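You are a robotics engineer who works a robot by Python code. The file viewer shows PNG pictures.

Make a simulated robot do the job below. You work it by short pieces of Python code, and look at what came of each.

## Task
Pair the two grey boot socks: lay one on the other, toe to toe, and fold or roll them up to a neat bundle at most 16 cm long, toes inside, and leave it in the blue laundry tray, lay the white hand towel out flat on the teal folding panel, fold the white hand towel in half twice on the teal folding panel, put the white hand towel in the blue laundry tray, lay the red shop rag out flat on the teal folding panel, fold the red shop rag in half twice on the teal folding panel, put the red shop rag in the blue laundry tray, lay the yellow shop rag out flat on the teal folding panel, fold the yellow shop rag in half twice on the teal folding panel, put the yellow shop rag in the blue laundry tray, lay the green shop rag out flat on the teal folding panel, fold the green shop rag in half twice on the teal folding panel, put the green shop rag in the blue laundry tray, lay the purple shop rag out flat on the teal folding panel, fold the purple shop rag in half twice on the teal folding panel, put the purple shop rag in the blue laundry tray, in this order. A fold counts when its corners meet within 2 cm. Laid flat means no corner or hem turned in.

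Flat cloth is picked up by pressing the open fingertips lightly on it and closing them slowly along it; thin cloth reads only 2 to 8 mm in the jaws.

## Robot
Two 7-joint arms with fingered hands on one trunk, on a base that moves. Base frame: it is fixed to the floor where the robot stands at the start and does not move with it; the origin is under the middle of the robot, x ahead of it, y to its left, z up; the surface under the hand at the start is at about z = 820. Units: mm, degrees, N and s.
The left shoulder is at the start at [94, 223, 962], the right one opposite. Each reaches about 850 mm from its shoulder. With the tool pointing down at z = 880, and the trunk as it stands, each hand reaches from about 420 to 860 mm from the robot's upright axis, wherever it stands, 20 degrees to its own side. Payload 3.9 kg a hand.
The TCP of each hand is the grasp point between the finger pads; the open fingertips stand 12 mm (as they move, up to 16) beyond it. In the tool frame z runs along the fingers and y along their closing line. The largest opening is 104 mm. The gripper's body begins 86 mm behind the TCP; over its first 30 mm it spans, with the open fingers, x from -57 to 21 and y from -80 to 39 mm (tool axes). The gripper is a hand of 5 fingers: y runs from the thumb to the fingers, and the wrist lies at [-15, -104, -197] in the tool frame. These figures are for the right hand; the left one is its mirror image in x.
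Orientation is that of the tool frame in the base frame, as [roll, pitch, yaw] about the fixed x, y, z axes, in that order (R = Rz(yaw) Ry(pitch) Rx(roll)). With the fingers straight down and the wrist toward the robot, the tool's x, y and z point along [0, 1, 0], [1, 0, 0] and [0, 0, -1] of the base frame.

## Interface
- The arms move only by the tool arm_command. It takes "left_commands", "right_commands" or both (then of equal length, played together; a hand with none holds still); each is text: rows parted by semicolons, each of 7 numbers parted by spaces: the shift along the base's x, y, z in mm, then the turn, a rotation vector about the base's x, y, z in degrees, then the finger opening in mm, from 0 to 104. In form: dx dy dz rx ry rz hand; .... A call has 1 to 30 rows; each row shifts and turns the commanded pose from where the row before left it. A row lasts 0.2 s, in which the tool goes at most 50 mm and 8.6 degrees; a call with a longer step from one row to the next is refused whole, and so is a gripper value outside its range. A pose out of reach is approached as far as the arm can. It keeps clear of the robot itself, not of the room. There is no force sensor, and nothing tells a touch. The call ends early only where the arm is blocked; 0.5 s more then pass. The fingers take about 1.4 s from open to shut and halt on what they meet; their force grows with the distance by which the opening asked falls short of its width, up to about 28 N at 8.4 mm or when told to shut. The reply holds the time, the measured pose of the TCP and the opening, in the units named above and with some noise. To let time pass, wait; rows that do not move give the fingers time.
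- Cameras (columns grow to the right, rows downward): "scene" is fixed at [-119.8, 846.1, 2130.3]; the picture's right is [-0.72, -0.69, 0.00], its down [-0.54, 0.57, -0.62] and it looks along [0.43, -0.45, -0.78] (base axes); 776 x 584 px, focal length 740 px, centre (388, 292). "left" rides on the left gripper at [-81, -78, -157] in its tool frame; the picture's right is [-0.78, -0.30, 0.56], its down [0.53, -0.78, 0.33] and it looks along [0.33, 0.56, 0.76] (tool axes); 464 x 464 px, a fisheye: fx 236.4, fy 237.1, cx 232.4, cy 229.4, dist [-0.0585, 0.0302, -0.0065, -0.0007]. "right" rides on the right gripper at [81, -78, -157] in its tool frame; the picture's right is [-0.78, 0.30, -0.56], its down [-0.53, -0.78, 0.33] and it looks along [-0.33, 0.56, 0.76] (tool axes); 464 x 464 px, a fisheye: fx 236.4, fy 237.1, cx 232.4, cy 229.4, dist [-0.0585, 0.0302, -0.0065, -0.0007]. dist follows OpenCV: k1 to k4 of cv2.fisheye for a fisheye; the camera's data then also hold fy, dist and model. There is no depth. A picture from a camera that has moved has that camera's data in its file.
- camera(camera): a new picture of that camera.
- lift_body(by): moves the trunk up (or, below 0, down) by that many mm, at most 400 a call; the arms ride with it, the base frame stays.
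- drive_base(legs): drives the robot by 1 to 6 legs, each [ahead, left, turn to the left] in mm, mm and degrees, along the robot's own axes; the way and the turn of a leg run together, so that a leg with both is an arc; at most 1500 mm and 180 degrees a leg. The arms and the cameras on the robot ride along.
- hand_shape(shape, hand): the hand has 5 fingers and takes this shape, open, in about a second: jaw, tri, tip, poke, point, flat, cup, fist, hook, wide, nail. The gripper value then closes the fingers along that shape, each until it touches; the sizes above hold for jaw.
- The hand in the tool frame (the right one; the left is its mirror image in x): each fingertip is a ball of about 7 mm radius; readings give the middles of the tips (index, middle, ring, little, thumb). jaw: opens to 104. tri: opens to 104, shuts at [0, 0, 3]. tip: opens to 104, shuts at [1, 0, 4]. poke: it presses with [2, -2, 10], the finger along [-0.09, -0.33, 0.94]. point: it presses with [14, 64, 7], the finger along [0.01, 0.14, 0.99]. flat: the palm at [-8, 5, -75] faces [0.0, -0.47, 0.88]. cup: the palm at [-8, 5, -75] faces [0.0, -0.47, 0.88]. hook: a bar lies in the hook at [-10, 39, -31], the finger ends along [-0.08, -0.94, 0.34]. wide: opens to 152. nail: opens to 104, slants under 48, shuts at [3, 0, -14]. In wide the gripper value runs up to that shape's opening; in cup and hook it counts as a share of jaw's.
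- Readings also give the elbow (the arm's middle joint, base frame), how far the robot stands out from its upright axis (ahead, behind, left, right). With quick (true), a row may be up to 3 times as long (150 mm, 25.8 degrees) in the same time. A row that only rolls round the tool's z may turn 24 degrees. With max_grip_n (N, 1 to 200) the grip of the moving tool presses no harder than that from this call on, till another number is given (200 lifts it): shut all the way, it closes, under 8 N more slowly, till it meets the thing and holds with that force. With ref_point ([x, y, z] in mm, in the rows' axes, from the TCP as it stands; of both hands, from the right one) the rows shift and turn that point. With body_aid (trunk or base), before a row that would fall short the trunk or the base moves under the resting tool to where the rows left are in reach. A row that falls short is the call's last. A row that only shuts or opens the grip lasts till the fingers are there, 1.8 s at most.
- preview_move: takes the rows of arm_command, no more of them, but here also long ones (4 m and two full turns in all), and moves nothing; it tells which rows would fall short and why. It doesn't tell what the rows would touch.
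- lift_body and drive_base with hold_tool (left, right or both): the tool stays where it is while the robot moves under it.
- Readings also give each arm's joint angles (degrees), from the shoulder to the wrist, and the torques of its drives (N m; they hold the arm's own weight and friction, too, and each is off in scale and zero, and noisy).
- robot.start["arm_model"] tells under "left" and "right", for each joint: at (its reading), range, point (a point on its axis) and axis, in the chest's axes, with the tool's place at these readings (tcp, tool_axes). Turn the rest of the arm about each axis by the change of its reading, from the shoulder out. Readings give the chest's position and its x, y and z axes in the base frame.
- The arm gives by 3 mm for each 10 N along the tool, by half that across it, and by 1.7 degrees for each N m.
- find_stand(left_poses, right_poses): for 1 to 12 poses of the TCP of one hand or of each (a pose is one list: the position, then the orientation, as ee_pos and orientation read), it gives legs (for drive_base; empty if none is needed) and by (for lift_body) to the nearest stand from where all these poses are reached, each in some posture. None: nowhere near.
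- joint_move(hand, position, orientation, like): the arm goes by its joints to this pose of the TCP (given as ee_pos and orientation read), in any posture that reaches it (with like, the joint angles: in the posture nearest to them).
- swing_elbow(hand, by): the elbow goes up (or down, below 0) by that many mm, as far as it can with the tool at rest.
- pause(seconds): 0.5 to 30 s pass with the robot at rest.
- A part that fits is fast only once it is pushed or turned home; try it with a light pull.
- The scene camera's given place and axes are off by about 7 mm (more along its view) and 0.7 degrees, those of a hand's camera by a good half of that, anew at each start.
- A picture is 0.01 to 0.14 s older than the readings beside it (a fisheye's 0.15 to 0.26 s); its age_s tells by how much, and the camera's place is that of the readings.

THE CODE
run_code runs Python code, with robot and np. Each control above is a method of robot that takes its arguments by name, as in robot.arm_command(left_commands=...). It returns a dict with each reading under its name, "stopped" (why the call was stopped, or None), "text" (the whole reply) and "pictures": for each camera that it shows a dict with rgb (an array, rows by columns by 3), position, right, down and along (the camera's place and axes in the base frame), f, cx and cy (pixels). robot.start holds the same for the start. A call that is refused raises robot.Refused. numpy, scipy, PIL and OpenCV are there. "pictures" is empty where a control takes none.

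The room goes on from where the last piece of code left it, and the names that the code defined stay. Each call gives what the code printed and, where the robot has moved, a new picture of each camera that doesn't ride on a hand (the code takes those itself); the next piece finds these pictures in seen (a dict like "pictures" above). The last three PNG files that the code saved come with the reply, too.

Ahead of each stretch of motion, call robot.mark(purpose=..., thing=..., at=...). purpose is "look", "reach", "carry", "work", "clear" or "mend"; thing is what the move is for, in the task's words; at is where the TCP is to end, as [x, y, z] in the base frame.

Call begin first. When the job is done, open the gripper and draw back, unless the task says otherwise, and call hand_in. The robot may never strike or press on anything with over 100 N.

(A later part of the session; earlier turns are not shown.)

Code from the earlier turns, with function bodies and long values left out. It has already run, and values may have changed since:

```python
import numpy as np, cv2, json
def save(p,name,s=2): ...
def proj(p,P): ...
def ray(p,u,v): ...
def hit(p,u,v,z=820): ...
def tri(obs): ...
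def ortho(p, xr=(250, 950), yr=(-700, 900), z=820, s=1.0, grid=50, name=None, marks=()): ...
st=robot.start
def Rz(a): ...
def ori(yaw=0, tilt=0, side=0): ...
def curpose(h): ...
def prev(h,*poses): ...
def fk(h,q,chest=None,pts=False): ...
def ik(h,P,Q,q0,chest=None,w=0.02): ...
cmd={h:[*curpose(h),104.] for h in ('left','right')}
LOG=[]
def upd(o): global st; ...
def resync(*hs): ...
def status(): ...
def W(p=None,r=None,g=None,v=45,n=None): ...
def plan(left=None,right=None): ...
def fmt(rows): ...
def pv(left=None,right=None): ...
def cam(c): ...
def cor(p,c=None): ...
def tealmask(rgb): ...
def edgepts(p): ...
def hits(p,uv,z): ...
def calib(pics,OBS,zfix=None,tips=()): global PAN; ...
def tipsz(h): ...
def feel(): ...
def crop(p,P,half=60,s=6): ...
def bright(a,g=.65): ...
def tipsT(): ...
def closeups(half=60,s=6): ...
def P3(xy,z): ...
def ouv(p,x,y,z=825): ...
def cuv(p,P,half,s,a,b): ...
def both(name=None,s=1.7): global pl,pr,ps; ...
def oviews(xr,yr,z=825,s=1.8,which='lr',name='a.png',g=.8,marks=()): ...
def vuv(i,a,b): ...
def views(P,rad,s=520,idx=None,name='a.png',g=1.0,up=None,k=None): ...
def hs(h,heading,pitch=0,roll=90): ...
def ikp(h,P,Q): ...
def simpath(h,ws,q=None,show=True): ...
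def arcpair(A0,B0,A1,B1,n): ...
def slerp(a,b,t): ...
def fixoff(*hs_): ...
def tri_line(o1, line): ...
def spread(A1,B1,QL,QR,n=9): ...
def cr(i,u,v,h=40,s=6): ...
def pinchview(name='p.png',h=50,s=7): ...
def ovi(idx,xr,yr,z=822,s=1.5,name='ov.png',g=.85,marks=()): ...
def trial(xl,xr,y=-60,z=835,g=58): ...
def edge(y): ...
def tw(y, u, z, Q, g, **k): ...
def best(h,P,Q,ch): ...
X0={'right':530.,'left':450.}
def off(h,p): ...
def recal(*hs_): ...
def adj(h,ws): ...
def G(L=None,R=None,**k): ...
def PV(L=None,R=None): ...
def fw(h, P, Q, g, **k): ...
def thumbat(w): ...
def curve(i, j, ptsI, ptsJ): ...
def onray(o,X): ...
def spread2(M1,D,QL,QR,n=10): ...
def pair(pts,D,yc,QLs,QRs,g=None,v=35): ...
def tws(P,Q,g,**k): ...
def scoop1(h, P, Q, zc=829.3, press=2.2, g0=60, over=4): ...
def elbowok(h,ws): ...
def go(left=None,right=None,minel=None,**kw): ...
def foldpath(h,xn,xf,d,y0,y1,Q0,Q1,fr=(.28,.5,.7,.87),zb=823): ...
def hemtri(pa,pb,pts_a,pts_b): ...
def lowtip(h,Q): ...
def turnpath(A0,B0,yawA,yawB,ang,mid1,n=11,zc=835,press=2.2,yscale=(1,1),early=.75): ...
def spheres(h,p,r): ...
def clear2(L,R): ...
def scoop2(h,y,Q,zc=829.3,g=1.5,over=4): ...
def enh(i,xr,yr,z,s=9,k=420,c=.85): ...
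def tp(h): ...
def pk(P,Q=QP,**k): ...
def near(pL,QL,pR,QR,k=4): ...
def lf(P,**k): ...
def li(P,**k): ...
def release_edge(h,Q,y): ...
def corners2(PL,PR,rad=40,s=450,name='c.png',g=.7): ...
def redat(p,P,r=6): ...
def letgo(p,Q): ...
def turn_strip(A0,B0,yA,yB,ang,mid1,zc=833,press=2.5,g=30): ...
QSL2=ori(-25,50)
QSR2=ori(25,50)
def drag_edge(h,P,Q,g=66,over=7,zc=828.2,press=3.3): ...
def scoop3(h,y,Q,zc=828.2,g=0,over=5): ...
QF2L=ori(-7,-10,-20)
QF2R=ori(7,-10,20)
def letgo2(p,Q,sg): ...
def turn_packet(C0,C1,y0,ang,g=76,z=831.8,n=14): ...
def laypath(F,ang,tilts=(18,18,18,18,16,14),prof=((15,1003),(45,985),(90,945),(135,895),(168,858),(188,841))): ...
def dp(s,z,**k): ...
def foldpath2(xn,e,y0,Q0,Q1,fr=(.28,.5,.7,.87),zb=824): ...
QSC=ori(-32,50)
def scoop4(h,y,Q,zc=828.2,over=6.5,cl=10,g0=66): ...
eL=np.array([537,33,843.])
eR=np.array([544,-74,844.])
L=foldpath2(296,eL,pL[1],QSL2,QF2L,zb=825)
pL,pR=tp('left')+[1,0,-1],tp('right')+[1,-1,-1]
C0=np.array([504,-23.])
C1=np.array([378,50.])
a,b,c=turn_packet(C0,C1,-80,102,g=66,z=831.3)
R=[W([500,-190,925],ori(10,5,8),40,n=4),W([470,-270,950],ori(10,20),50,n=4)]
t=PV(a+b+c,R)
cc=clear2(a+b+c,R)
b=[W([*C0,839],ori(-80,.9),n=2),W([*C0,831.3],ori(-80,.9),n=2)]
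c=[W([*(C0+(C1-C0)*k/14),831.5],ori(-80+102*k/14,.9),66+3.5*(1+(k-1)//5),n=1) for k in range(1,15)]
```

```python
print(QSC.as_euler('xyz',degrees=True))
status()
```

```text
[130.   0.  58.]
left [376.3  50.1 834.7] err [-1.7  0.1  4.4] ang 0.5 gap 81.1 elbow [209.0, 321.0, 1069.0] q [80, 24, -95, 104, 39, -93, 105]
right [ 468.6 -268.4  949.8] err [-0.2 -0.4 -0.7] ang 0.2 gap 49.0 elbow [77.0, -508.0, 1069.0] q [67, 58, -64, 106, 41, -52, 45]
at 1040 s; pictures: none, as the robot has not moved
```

```python
import linecache,re
keys=sorted([k for k in linecache.cache if re.search(r'code\d+',k)],key=lambda k:int(re.findall(r'\d+',k)[-1]))
print(keys[-1],len(keys))
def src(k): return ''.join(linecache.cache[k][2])
hits=[k for k in keys if 'robot.mark' in src(k)]
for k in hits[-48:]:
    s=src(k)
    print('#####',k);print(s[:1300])
```

```text
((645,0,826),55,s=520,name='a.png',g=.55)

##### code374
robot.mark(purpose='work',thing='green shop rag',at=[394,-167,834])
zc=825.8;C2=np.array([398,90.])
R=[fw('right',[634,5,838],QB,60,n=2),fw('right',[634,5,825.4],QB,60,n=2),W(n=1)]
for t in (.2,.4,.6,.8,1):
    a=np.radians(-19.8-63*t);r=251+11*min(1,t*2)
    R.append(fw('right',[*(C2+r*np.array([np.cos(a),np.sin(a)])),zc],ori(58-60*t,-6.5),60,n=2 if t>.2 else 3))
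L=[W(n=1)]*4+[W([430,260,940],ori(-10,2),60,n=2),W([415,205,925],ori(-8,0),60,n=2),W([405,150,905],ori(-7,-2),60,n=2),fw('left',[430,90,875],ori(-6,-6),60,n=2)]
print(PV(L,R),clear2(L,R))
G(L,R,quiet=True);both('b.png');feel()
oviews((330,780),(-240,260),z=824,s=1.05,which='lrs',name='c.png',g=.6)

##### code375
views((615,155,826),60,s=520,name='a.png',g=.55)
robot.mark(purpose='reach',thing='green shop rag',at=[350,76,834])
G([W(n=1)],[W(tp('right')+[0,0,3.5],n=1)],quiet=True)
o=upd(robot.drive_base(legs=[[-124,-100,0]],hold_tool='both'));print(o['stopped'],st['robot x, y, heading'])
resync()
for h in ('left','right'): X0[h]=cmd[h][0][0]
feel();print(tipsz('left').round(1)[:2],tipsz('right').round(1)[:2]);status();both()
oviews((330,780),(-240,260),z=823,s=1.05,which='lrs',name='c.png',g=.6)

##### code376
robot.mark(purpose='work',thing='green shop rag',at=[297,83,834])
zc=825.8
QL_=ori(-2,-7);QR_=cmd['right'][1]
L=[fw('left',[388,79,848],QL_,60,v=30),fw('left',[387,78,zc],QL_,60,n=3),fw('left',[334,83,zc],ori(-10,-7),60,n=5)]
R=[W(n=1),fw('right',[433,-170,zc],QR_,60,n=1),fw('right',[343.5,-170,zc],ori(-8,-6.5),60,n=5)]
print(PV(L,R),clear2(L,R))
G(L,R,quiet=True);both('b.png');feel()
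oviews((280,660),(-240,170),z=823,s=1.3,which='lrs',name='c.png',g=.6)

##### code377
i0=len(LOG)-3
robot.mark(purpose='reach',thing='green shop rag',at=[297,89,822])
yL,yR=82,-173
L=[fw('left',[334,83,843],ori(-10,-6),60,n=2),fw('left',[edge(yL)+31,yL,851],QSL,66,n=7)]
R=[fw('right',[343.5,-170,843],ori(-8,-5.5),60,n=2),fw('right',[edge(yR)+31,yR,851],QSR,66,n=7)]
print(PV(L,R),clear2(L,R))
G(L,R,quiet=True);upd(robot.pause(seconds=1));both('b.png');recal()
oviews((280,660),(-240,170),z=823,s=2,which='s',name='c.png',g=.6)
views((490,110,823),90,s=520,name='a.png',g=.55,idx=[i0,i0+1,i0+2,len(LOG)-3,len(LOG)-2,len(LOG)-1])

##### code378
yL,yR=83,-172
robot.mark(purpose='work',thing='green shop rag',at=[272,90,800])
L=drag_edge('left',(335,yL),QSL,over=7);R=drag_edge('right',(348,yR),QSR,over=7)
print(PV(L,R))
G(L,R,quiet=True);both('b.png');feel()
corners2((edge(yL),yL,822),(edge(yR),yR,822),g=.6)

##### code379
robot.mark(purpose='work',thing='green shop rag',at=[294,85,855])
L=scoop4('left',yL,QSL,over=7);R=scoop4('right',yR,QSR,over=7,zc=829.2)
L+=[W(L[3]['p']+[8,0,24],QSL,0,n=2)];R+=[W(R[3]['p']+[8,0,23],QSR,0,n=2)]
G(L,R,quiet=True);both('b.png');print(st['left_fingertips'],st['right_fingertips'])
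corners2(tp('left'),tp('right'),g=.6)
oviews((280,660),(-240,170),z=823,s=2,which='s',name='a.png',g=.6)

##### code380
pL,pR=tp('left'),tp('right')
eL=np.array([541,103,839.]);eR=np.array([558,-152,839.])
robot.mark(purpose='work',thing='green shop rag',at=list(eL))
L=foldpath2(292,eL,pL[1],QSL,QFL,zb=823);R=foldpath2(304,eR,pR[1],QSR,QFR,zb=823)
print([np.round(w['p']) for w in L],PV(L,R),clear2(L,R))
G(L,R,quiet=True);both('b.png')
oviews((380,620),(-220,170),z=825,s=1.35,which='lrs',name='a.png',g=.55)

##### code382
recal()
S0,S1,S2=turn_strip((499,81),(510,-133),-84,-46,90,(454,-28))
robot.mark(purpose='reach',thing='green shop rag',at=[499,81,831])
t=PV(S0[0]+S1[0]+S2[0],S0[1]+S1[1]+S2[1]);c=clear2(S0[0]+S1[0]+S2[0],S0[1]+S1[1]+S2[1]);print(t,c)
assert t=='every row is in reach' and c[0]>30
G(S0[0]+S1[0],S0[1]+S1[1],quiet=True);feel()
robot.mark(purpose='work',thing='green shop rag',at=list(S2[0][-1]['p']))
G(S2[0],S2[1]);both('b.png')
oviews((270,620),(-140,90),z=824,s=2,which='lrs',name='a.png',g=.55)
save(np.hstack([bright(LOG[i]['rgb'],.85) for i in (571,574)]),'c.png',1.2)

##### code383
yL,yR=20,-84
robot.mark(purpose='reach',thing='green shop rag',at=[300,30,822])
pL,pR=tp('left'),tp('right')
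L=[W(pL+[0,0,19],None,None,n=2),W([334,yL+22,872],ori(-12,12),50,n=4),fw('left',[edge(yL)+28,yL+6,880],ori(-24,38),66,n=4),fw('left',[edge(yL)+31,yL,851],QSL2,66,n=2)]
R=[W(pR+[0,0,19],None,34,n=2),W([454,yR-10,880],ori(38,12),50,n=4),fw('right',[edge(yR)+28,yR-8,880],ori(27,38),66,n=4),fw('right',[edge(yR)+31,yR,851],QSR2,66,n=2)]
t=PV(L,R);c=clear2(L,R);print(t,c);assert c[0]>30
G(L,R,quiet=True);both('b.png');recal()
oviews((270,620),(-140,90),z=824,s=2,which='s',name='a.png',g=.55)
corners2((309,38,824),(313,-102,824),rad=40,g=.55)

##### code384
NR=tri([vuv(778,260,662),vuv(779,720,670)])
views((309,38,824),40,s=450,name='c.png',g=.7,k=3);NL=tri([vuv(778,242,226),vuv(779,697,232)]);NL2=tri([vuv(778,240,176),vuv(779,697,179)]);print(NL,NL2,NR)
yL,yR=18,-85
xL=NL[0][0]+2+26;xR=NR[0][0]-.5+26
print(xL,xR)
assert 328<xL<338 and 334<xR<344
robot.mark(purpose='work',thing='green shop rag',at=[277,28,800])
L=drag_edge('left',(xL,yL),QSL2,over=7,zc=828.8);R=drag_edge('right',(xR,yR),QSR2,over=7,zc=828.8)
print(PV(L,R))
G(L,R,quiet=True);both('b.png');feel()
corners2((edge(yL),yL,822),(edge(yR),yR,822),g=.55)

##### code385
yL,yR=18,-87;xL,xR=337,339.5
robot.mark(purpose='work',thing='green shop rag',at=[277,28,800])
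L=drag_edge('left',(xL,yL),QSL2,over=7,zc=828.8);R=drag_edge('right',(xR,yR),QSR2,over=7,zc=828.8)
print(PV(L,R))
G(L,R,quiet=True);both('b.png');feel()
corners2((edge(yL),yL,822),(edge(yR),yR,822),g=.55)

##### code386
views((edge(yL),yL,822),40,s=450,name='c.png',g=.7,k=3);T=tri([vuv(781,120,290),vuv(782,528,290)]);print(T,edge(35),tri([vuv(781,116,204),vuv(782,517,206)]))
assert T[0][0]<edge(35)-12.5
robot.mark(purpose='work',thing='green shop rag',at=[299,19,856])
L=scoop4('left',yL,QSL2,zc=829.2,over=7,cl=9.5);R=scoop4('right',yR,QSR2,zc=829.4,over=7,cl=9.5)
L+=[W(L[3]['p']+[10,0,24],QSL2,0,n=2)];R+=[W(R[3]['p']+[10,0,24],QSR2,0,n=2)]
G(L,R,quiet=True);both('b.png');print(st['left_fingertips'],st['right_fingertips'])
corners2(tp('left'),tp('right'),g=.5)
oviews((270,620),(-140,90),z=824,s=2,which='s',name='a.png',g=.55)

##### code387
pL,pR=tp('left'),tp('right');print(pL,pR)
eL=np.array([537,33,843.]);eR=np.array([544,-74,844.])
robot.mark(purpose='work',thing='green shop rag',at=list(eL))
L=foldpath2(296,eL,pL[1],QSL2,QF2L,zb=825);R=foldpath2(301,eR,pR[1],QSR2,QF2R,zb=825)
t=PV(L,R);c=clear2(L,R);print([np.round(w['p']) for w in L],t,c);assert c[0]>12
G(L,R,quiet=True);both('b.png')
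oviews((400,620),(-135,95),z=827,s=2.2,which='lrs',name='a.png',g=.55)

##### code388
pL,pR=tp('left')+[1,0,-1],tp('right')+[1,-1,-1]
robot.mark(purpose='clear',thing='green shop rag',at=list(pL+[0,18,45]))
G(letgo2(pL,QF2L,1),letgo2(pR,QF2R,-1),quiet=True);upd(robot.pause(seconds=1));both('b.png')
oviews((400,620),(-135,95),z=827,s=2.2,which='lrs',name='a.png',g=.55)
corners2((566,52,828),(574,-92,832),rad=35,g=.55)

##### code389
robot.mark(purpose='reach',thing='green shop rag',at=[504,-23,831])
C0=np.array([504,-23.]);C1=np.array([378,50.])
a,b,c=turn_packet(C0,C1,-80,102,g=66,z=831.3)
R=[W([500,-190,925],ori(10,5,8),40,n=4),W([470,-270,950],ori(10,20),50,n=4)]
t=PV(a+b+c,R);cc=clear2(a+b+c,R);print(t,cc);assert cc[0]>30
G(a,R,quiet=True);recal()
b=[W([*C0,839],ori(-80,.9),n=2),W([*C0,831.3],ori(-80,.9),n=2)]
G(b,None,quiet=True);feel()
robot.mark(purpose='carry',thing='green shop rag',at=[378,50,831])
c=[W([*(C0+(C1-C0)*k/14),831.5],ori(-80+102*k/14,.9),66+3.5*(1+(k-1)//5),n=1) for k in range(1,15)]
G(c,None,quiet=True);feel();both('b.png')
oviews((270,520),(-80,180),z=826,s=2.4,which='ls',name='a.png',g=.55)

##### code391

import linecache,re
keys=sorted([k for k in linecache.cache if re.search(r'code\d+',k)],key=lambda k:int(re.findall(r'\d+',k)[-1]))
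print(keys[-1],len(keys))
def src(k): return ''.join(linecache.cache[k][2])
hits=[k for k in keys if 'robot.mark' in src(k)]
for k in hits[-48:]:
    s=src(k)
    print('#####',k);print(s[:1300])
at 1040 s; pictures: none, as the robot has not moved
```

```python
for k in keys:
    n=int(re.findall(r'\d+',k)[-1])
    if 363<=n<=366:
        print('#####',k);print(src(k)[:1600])
both('b.png')
oviews((270,520),(-80,180),z=826,s=2.4,which='ls',name='a.png',g=.55)
oviews((290,960),(300,800),z=835,s=1.4,which='s',name='c.png',g=.9)
```

```text
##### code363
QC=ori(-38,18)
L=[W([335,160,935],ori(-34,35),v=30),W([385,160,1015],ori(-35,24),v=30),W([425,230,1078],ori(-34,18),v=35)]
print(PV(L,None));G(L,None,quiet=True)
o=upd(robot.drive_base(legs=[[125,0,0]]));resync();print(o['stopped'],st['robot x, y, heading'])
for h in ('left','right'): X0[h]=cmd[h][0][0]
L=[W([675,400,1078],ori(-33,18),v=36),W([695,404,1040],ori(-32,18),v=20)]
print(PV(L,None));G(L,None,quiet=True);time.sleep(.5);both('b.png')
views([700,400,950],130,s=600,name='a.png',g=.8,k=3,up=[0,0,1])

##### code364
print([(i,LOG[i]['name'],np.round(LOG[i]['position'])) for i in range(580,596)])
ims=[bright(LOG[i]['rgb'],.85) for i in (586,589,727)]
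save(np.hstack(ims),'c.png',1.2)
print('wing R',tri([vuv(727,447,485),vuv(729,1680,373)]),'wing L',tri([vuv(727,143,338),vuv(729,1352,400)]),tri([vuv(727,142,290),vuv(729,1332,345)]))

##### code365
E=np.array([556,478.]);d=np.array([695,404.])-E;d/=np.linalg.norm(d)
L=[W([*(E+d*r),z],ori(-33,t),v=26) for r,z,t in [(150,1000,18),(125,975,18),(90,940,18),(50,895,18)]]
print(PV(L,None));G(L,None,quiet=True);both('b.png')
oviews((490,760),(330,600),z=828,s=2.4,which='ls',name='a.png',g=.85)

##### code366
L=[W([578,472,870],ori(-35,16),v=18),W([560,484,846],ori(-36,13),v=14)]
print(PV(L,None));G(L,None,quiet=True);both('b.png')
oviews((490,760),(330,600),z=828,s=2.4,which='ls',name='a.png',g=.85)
at 1041 s; pictures: b.png, a.png, c.png
```

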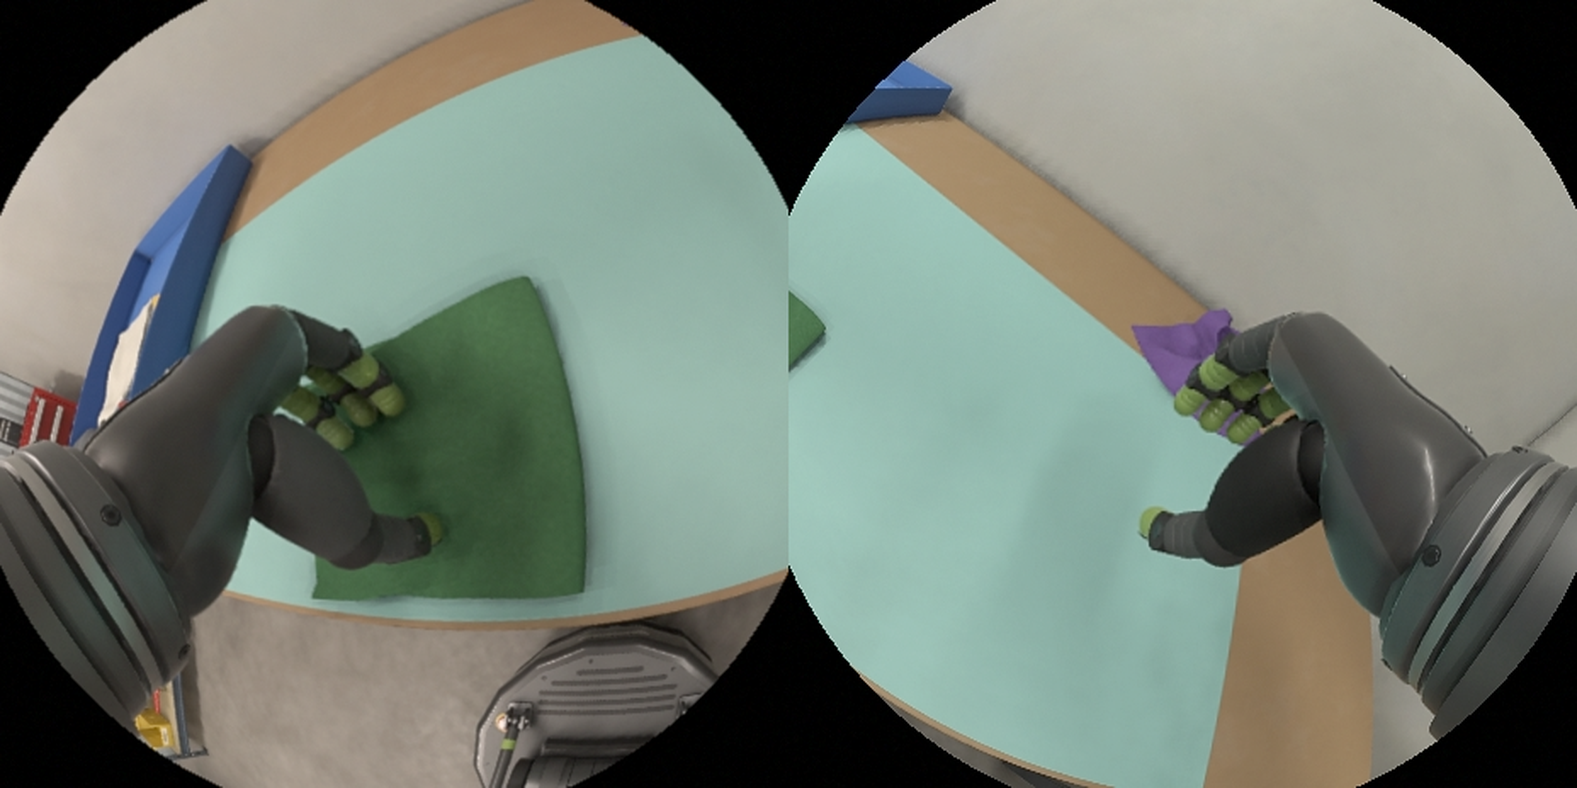

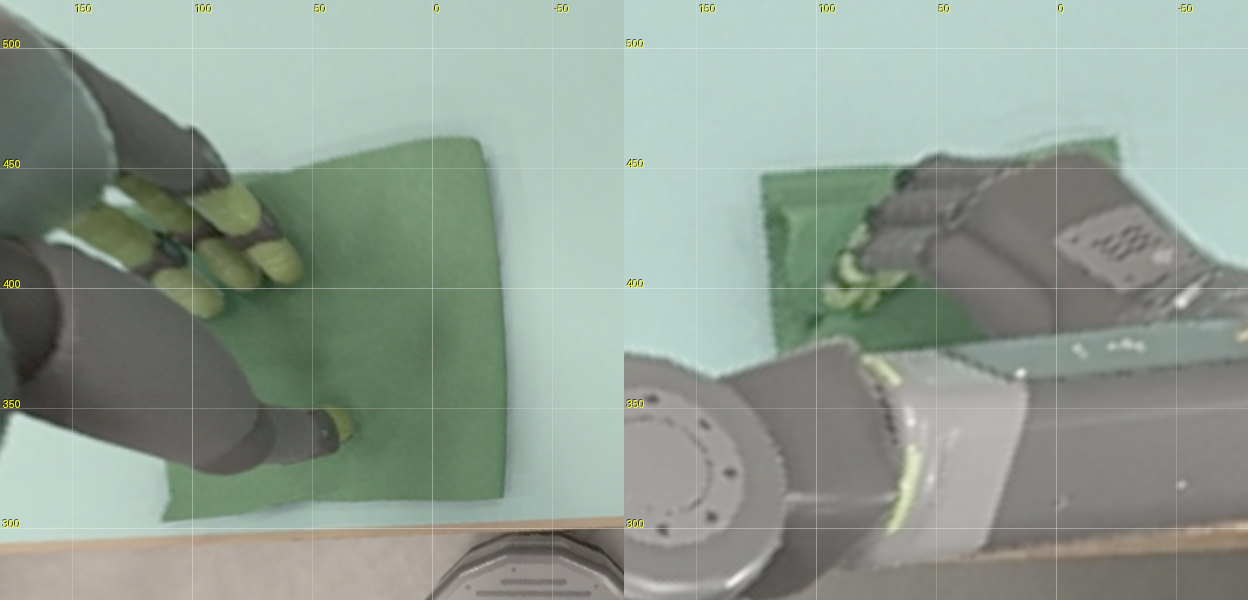

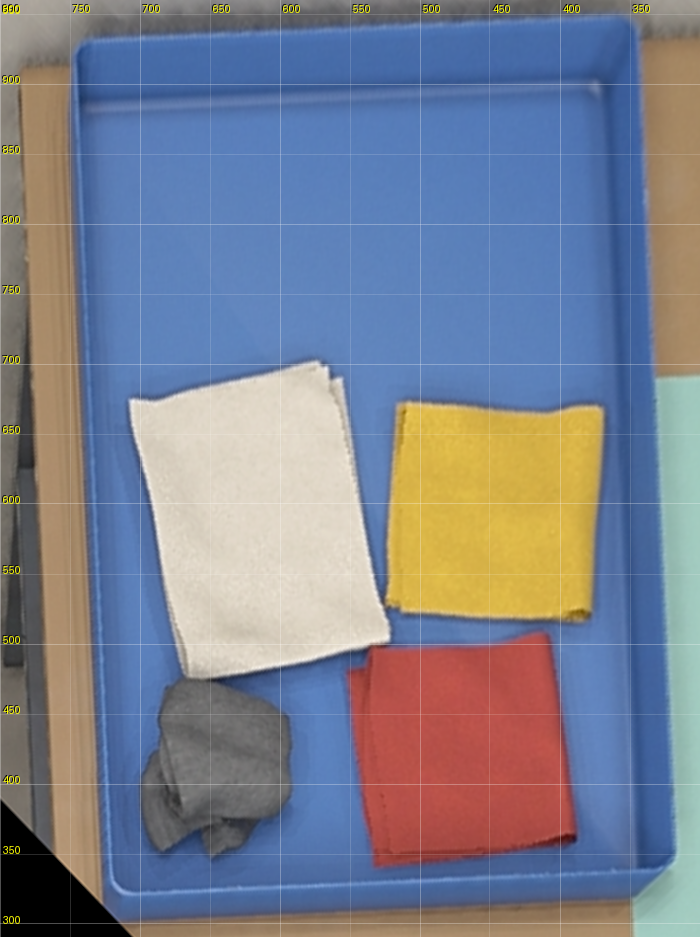

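```python
robot.mark(purpose='reach',thing='green shop rag',at=[288,102,833])
pL=tp('left');Q0=cmd['left'][1];yL=89
L=[W(pL+[0,3,28],Q0,n=2),fw('left',[347,yL+2,897],ori(-5,22),68,n=5),fw('left',[edge(yL)+30,yL+3,884],ori(-27,43),72,n=4),fw('left',[edge(yL)+36,yL,856],QSC,76,n=2)]
print([thumbat(w) for w in L[1:]],edge(115));t=PV(L,None);print(t);assert t=='every row is in reach'
G(L[:2],None,quiet=True);both();i1=len(LOG)-3
oviews((270,520),(-80,180),z=826,s=2.6,which='ls',name='b.png',g=.55)
G(L[2:],None,quiet=True);recal();both();print(tipsz('left').round(1)[:2])
oviews((270,520),(-80,180),z=826,s=2.2,which='s',name='a.png',g=.55)
views([306,110,826],35,s=520,name='c.png',g=.5,k=3,idx=[i1,len(LOG)-3,len(LOG)-1])
```

```text
[array([270.9,  95.1, 866.6]), array([265.5, 118.4, 825.6]), array([278.2, 117.7, 787.2])] 291.595
left maxerr 0 min elbow z 1048 min wrist z 869 q [66, 58, -120, 120, -69, -55, 129] elbow [75.0, 472.0, 1048.0] wrist [124.0, 232.0, 869.0]
every row is in reach
[[321.6  81.9 855.5]
 [329.7  95.9 855.5]]
at 1045 s; pictures: scene, b.png, a.png, c.png
```

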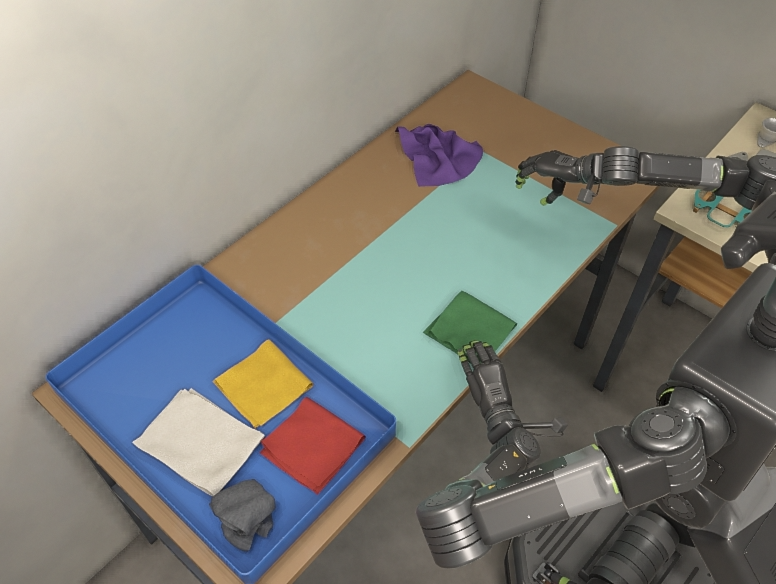

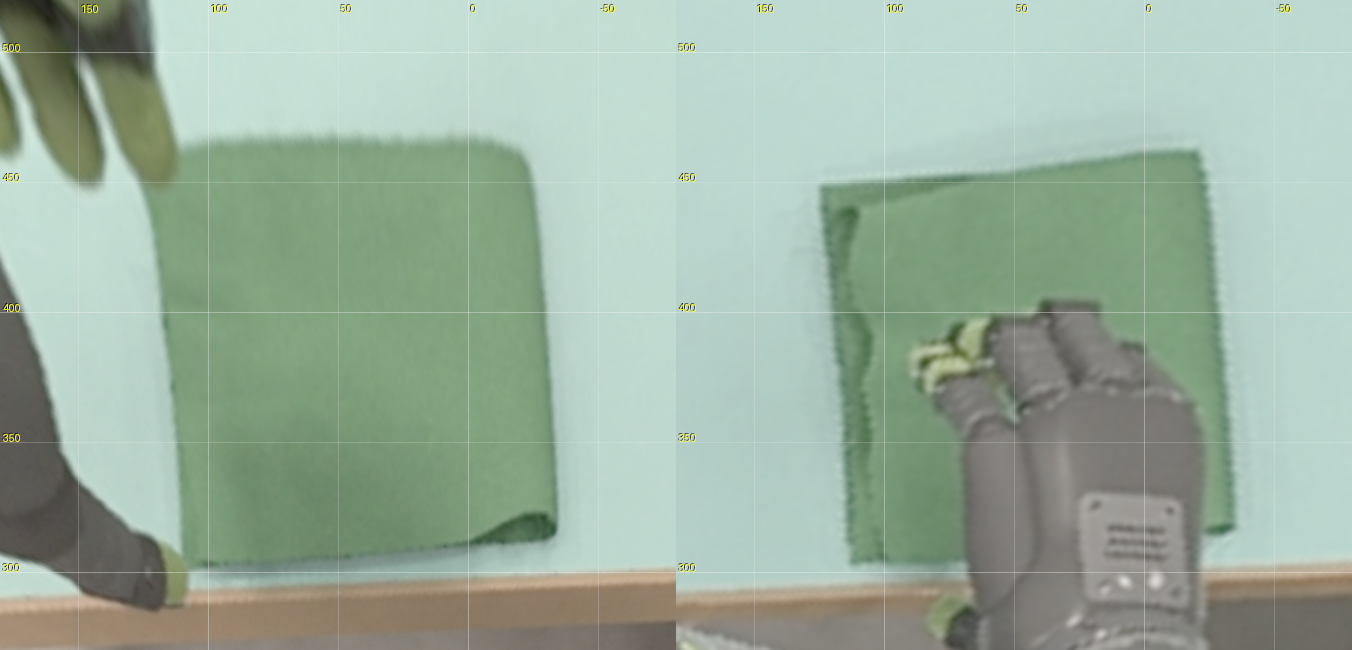

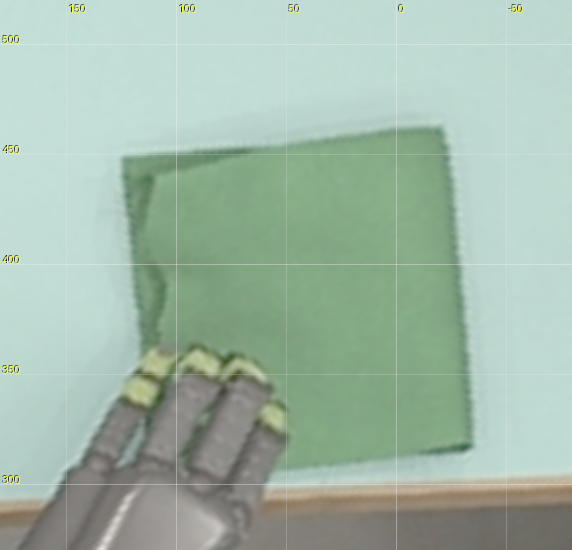

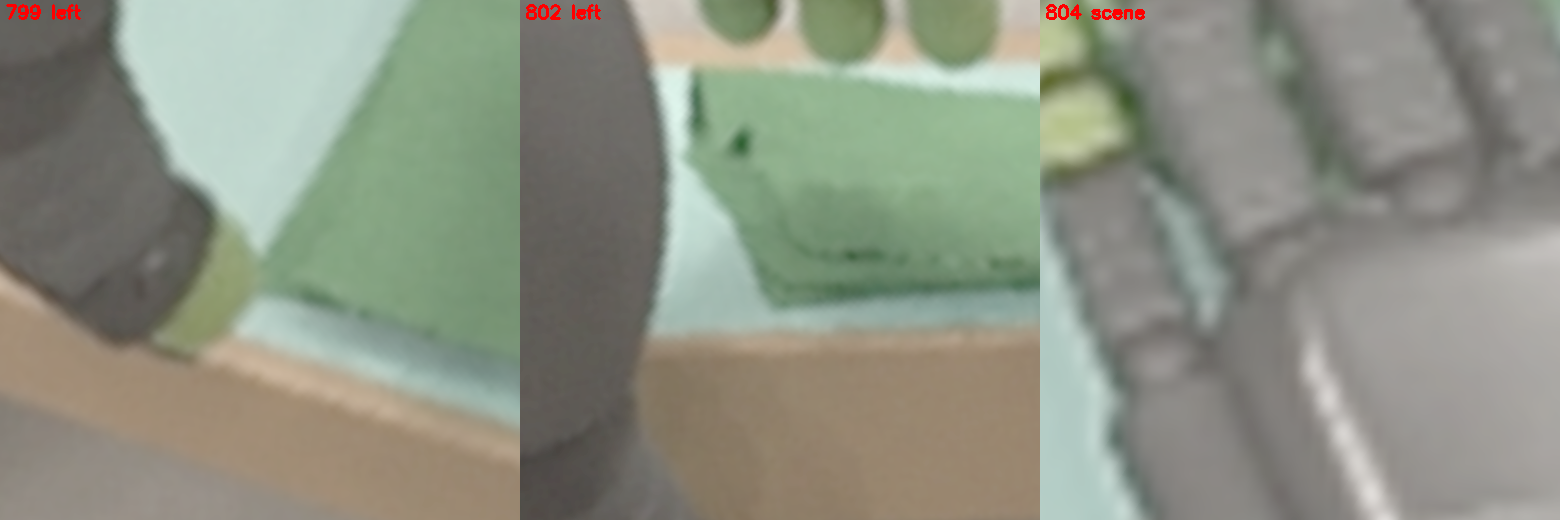

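```python
yL=87
robot.mark(purpose='reach',thing='green shop rag',at=[275,101,797])
G(drag_edge('left',(330,yL),QSC,g=76,over=7,zc=830,press=3.2),None,quiet=True);both();feel();print(tipsz('left').round(1)[:2],edge(yL))
views([290,94,824],40,s=700,idx=[len(LOG)-3,len(LOG)-1],name='c.png',g=.55,k=2)
```

```text
left cmdz 792.8 z 795.8 tips [821.7 822.  823.  831.8 751.3] gap 76.6 tq [6.51, 4.02, 1.42, 3.91, -0.15, 0.4, -0.02]
right cmdz 950.5 z 950.3 tips [950.  950.5 954.  965.8 928.6] gap 49.0 tq [11.94, 4.66, 8.44, 1.29, -0.62, 0.67, -0.03]
[[298.1  80.2 828.7]
 [307.   95.1 829. ]] 292.911
at 1047 s; pictures: scene, c.png
```

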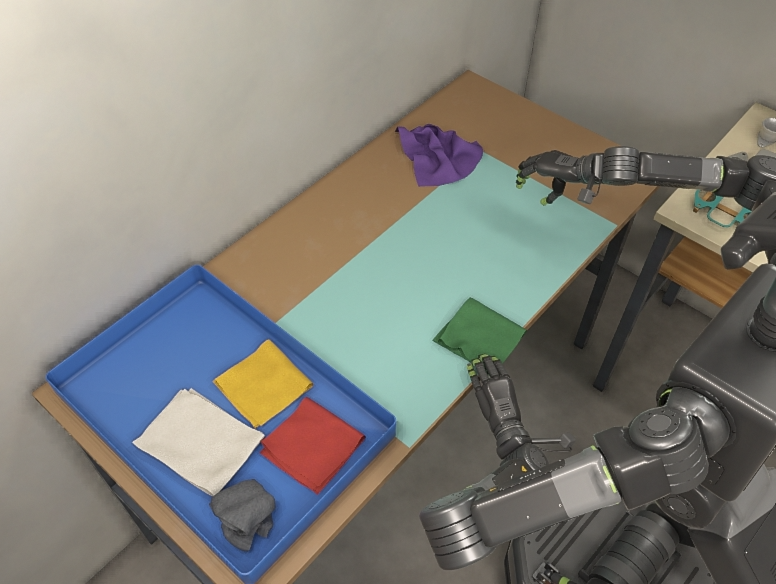

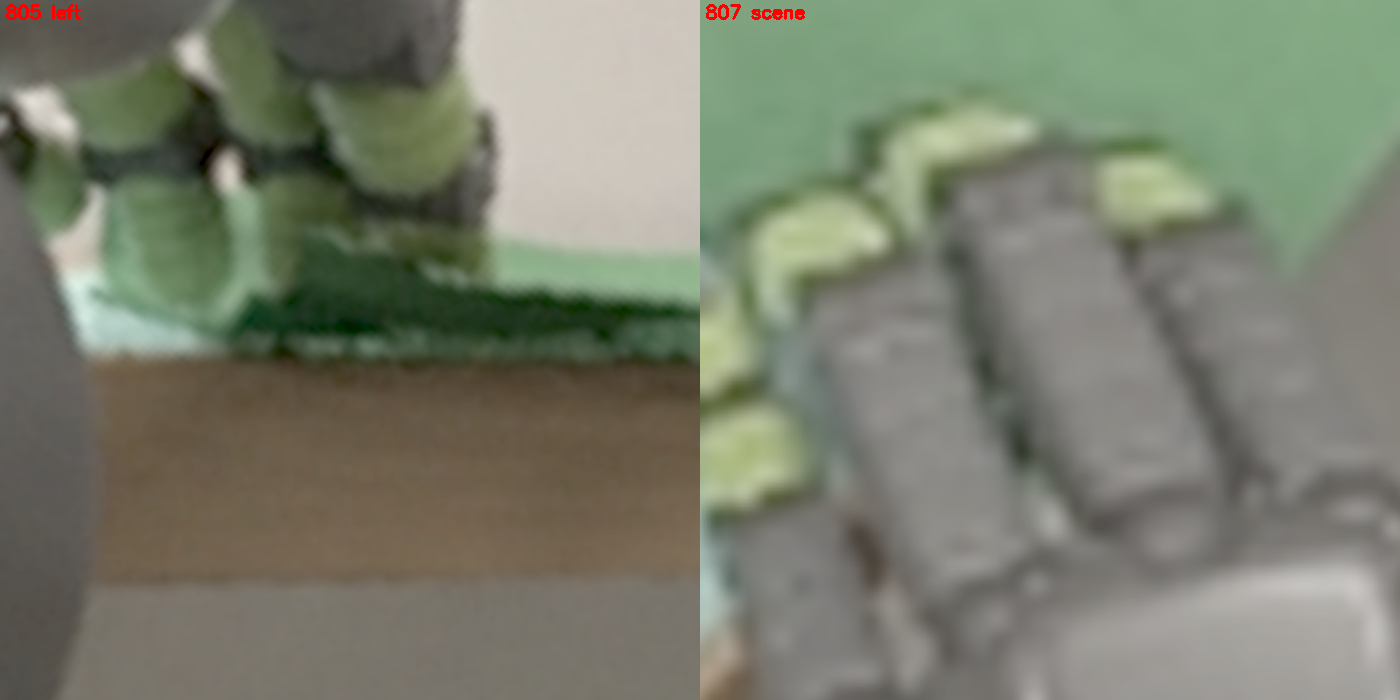

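```python
robot.mark(purpose='carry',thing='green shop rag',at=[730,500,846])
L=scoop4('left',yL,QSC,zc=830.3,over=7,g0=76);print([thumbat(w) for w in L[:4]])
L+=[W(L[3]['p']+[18,-8,34],ori(-32,45),0,n=2)]
G(L,None,quiet=True);print(st['left_fingertips'],st['left_finger_gap']);both('b.png')
views(tp('left')+[10,-5,-10],45,s=600,idx=[len(LOG)-3,len(LOG)-1],name='c.png',g=.55,k=2)
```

```text
[array([249.3, 115.7, 763.7]), array([281.4, 102. , 794.7]), array([281.4,  94.9, 810.8]), array([283.3,  89.8, 826.3])]
[[-6.4, 3.4, 3.6], [11.3, 4.0, 3.9], [28.6, 0.0, 1.7], [41.6, 2.3, -11.6], [0.5, -13.4, 4.2]] 0.1
at 1050 s; pictures: scene, b.png, c.png
```

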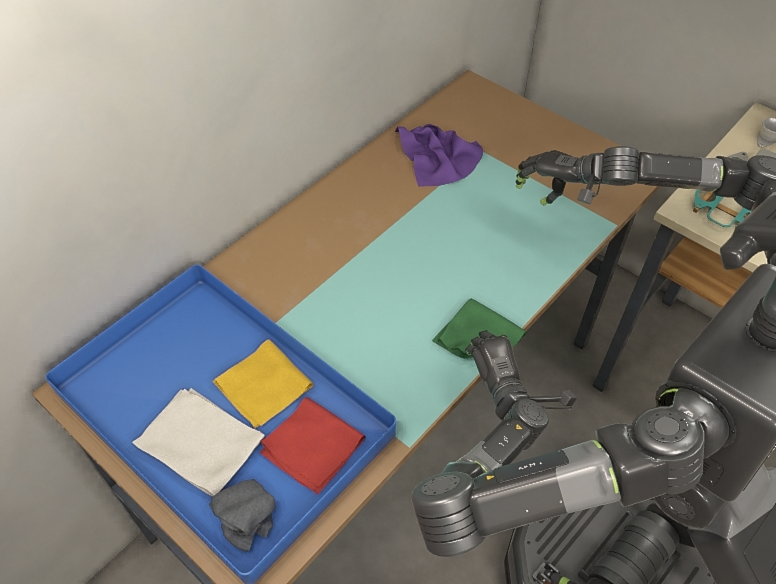

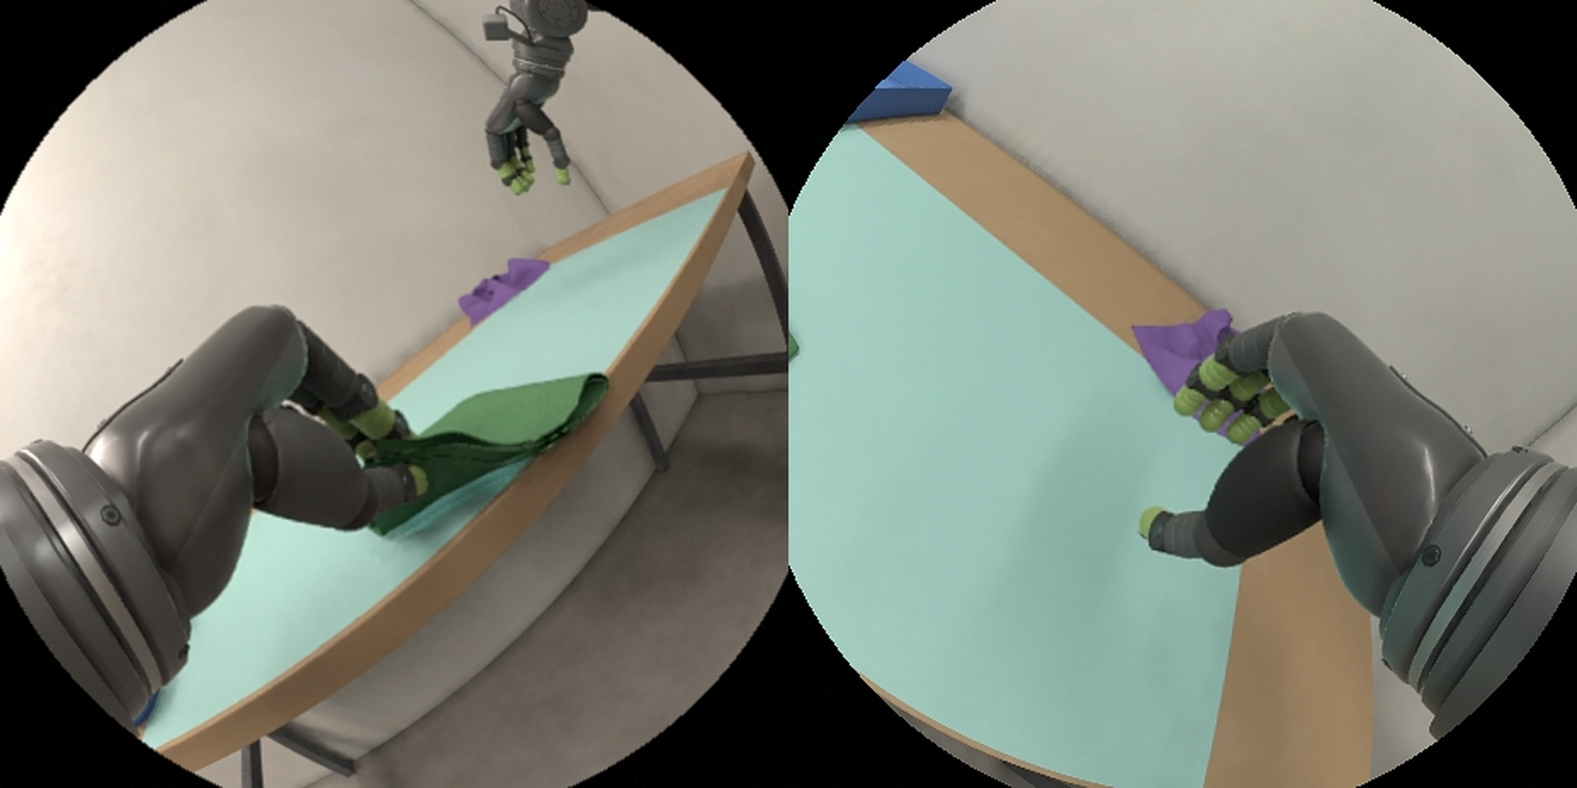

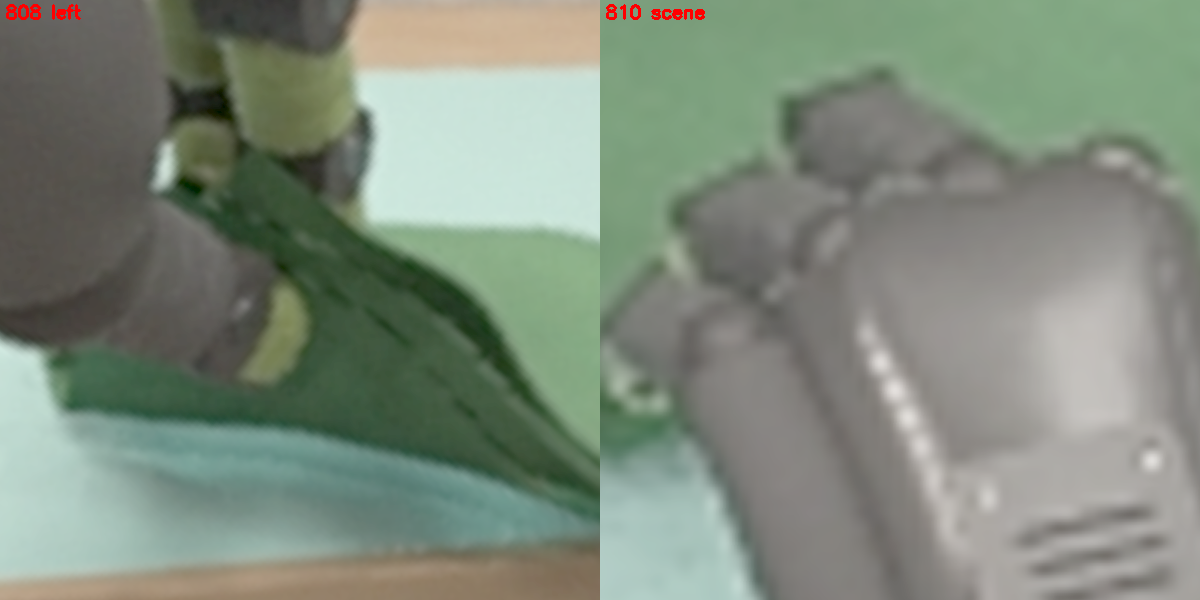

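```python
print({k:v for k,v in st.items() if 'stand' in k or 'out' in k or 'robot' in k})
L=[W([337,61,935],ori(-34,35),v=30),W([387,61,1015],ori(-35,24),v=30),W([450,125,1080],ori(-26,22),v=35)]
t=PV(L,None);print(t);assert t=='every row is in reach'
G(L,None,quiet=True)
def leg_to(x,y,h):
    bx,by,bh=st['robot x, y, heading'];th=np.radians(h-bh);d=Rz(-bh).apply([x-bx,y-by,0])[:2]
    if abs(th)<1e-3: return [float(d[0]),float(d[1]),0.]
    V=np.array([[np.sin(th),-(1-np.cos(th))],[1-np.cos(th),np.sin(th)]])/th
    v=np.linalg.solve(V,d);return [round(float(v[0]),1),round(float(v[1]),1),round(float(h-bh),1)]
lg=leg_to(8,330,-12);print(lg)
o=upd(robot.drive_base(legs=[lg]));resync();print(o['stopped'],st['robot x, y, heading'])
for h in ('left','right'): X0[h]=cmd[h][0][0]
status();both('b.png')
```

```text
{"left joints allow a turn about the tool's z of": [90.0, -110.0], 'robot x, y, heading': [-118.7, -16.3, -0.8], 'stands out': [645.0, 389.0, 561.0, 567.0]}
left maxerr 0 min elbow z 1096 min wrist z 967 q [146, 36, -146, 108, 58, -16, 76] elbow [90.0, 390.0, 1346.0] wrist [303.0, 213.0, 1224.0]
every row is in reach
[87.4, 358.8, -11.2]
None [5.1, 333.4, -11.8]
left [ 591.2  357.6 1078.4] err [0. 0. 0.] ang 0.0 gap 0.1 elbow [313.0, 733.0, 1277.0] q [131, 48, -124, 109, 65, -31, 56]
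right [531.8 -32.5 949.1] err [0. 0. 0.] ang 0.0 gap 49.0 elbow [100.0, -188.0, 1066.0] q [67, 58, -64, 106, 40, -52, 46]
at 1056 s; pictures: scene, b.png
```

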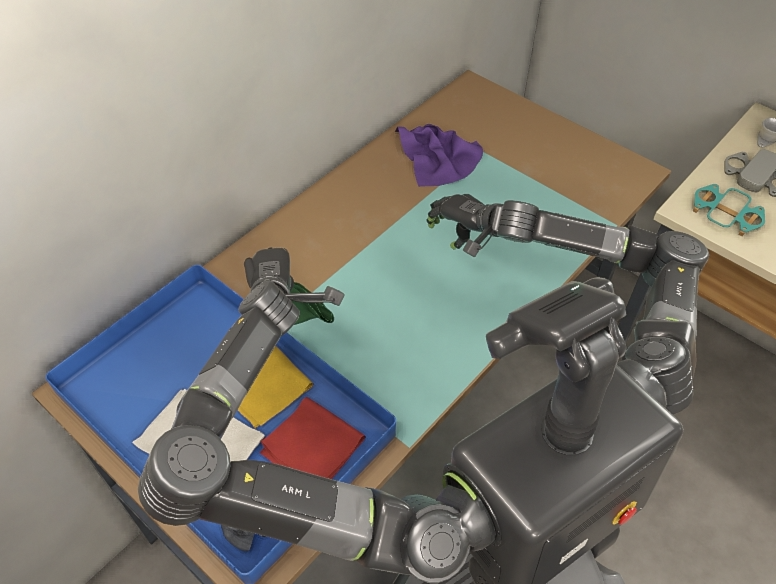

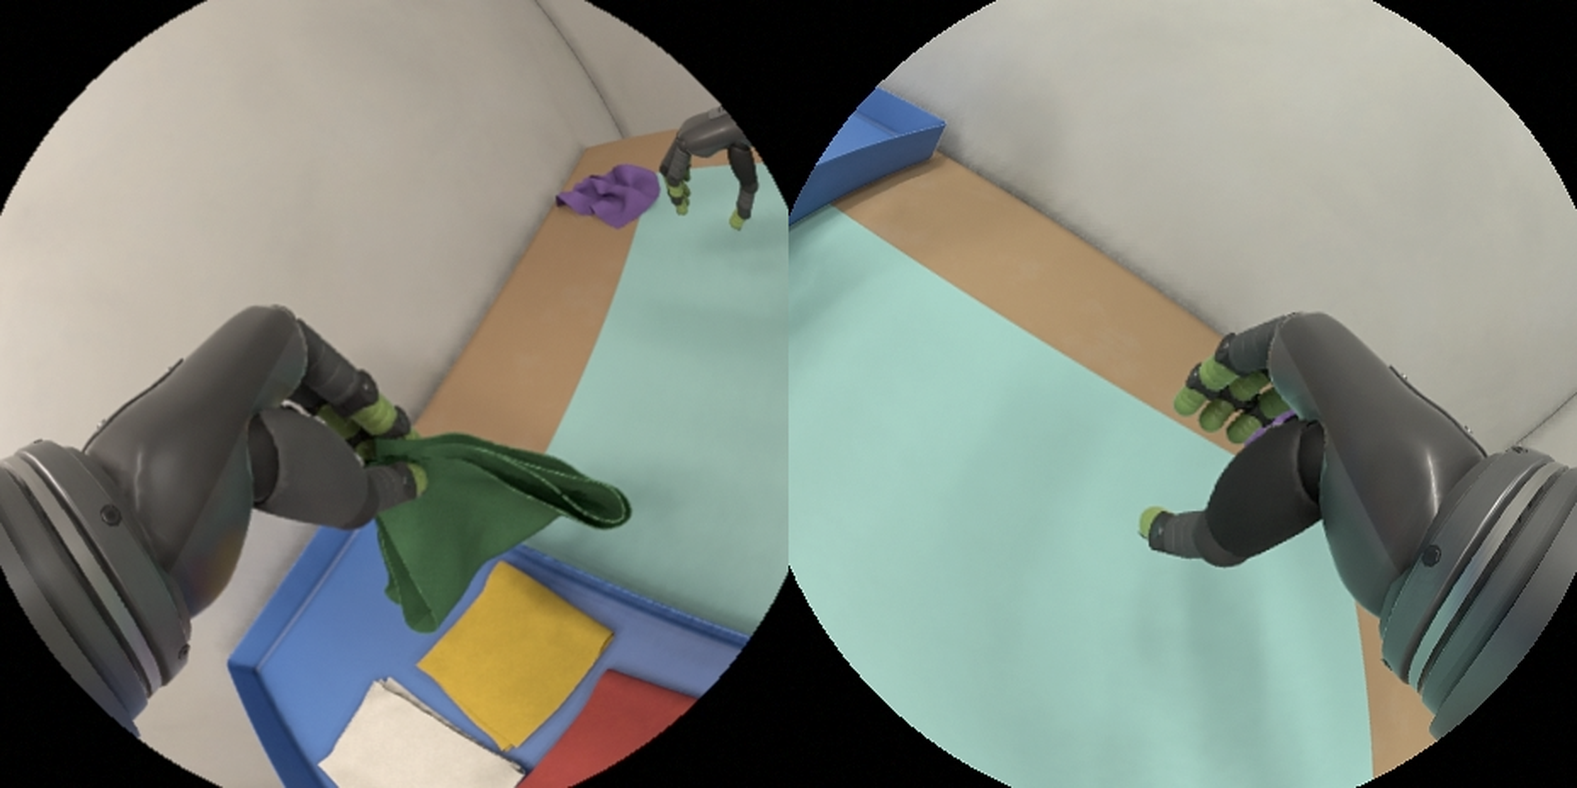

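```python
oviews((780,1000),(150,520),z=820,s=2,which='rs',name='a.png',g=.9)
oviews((780,1000),(250,620),z=876,s=2,which='rs',name='c.png',g=.9)
views([590,350,980],140,s=520,name='b.png',g=.6,k=3,up=[0,0,1])
```

```text
at 1056 s; pictures: a.png, c.png, b.png
```

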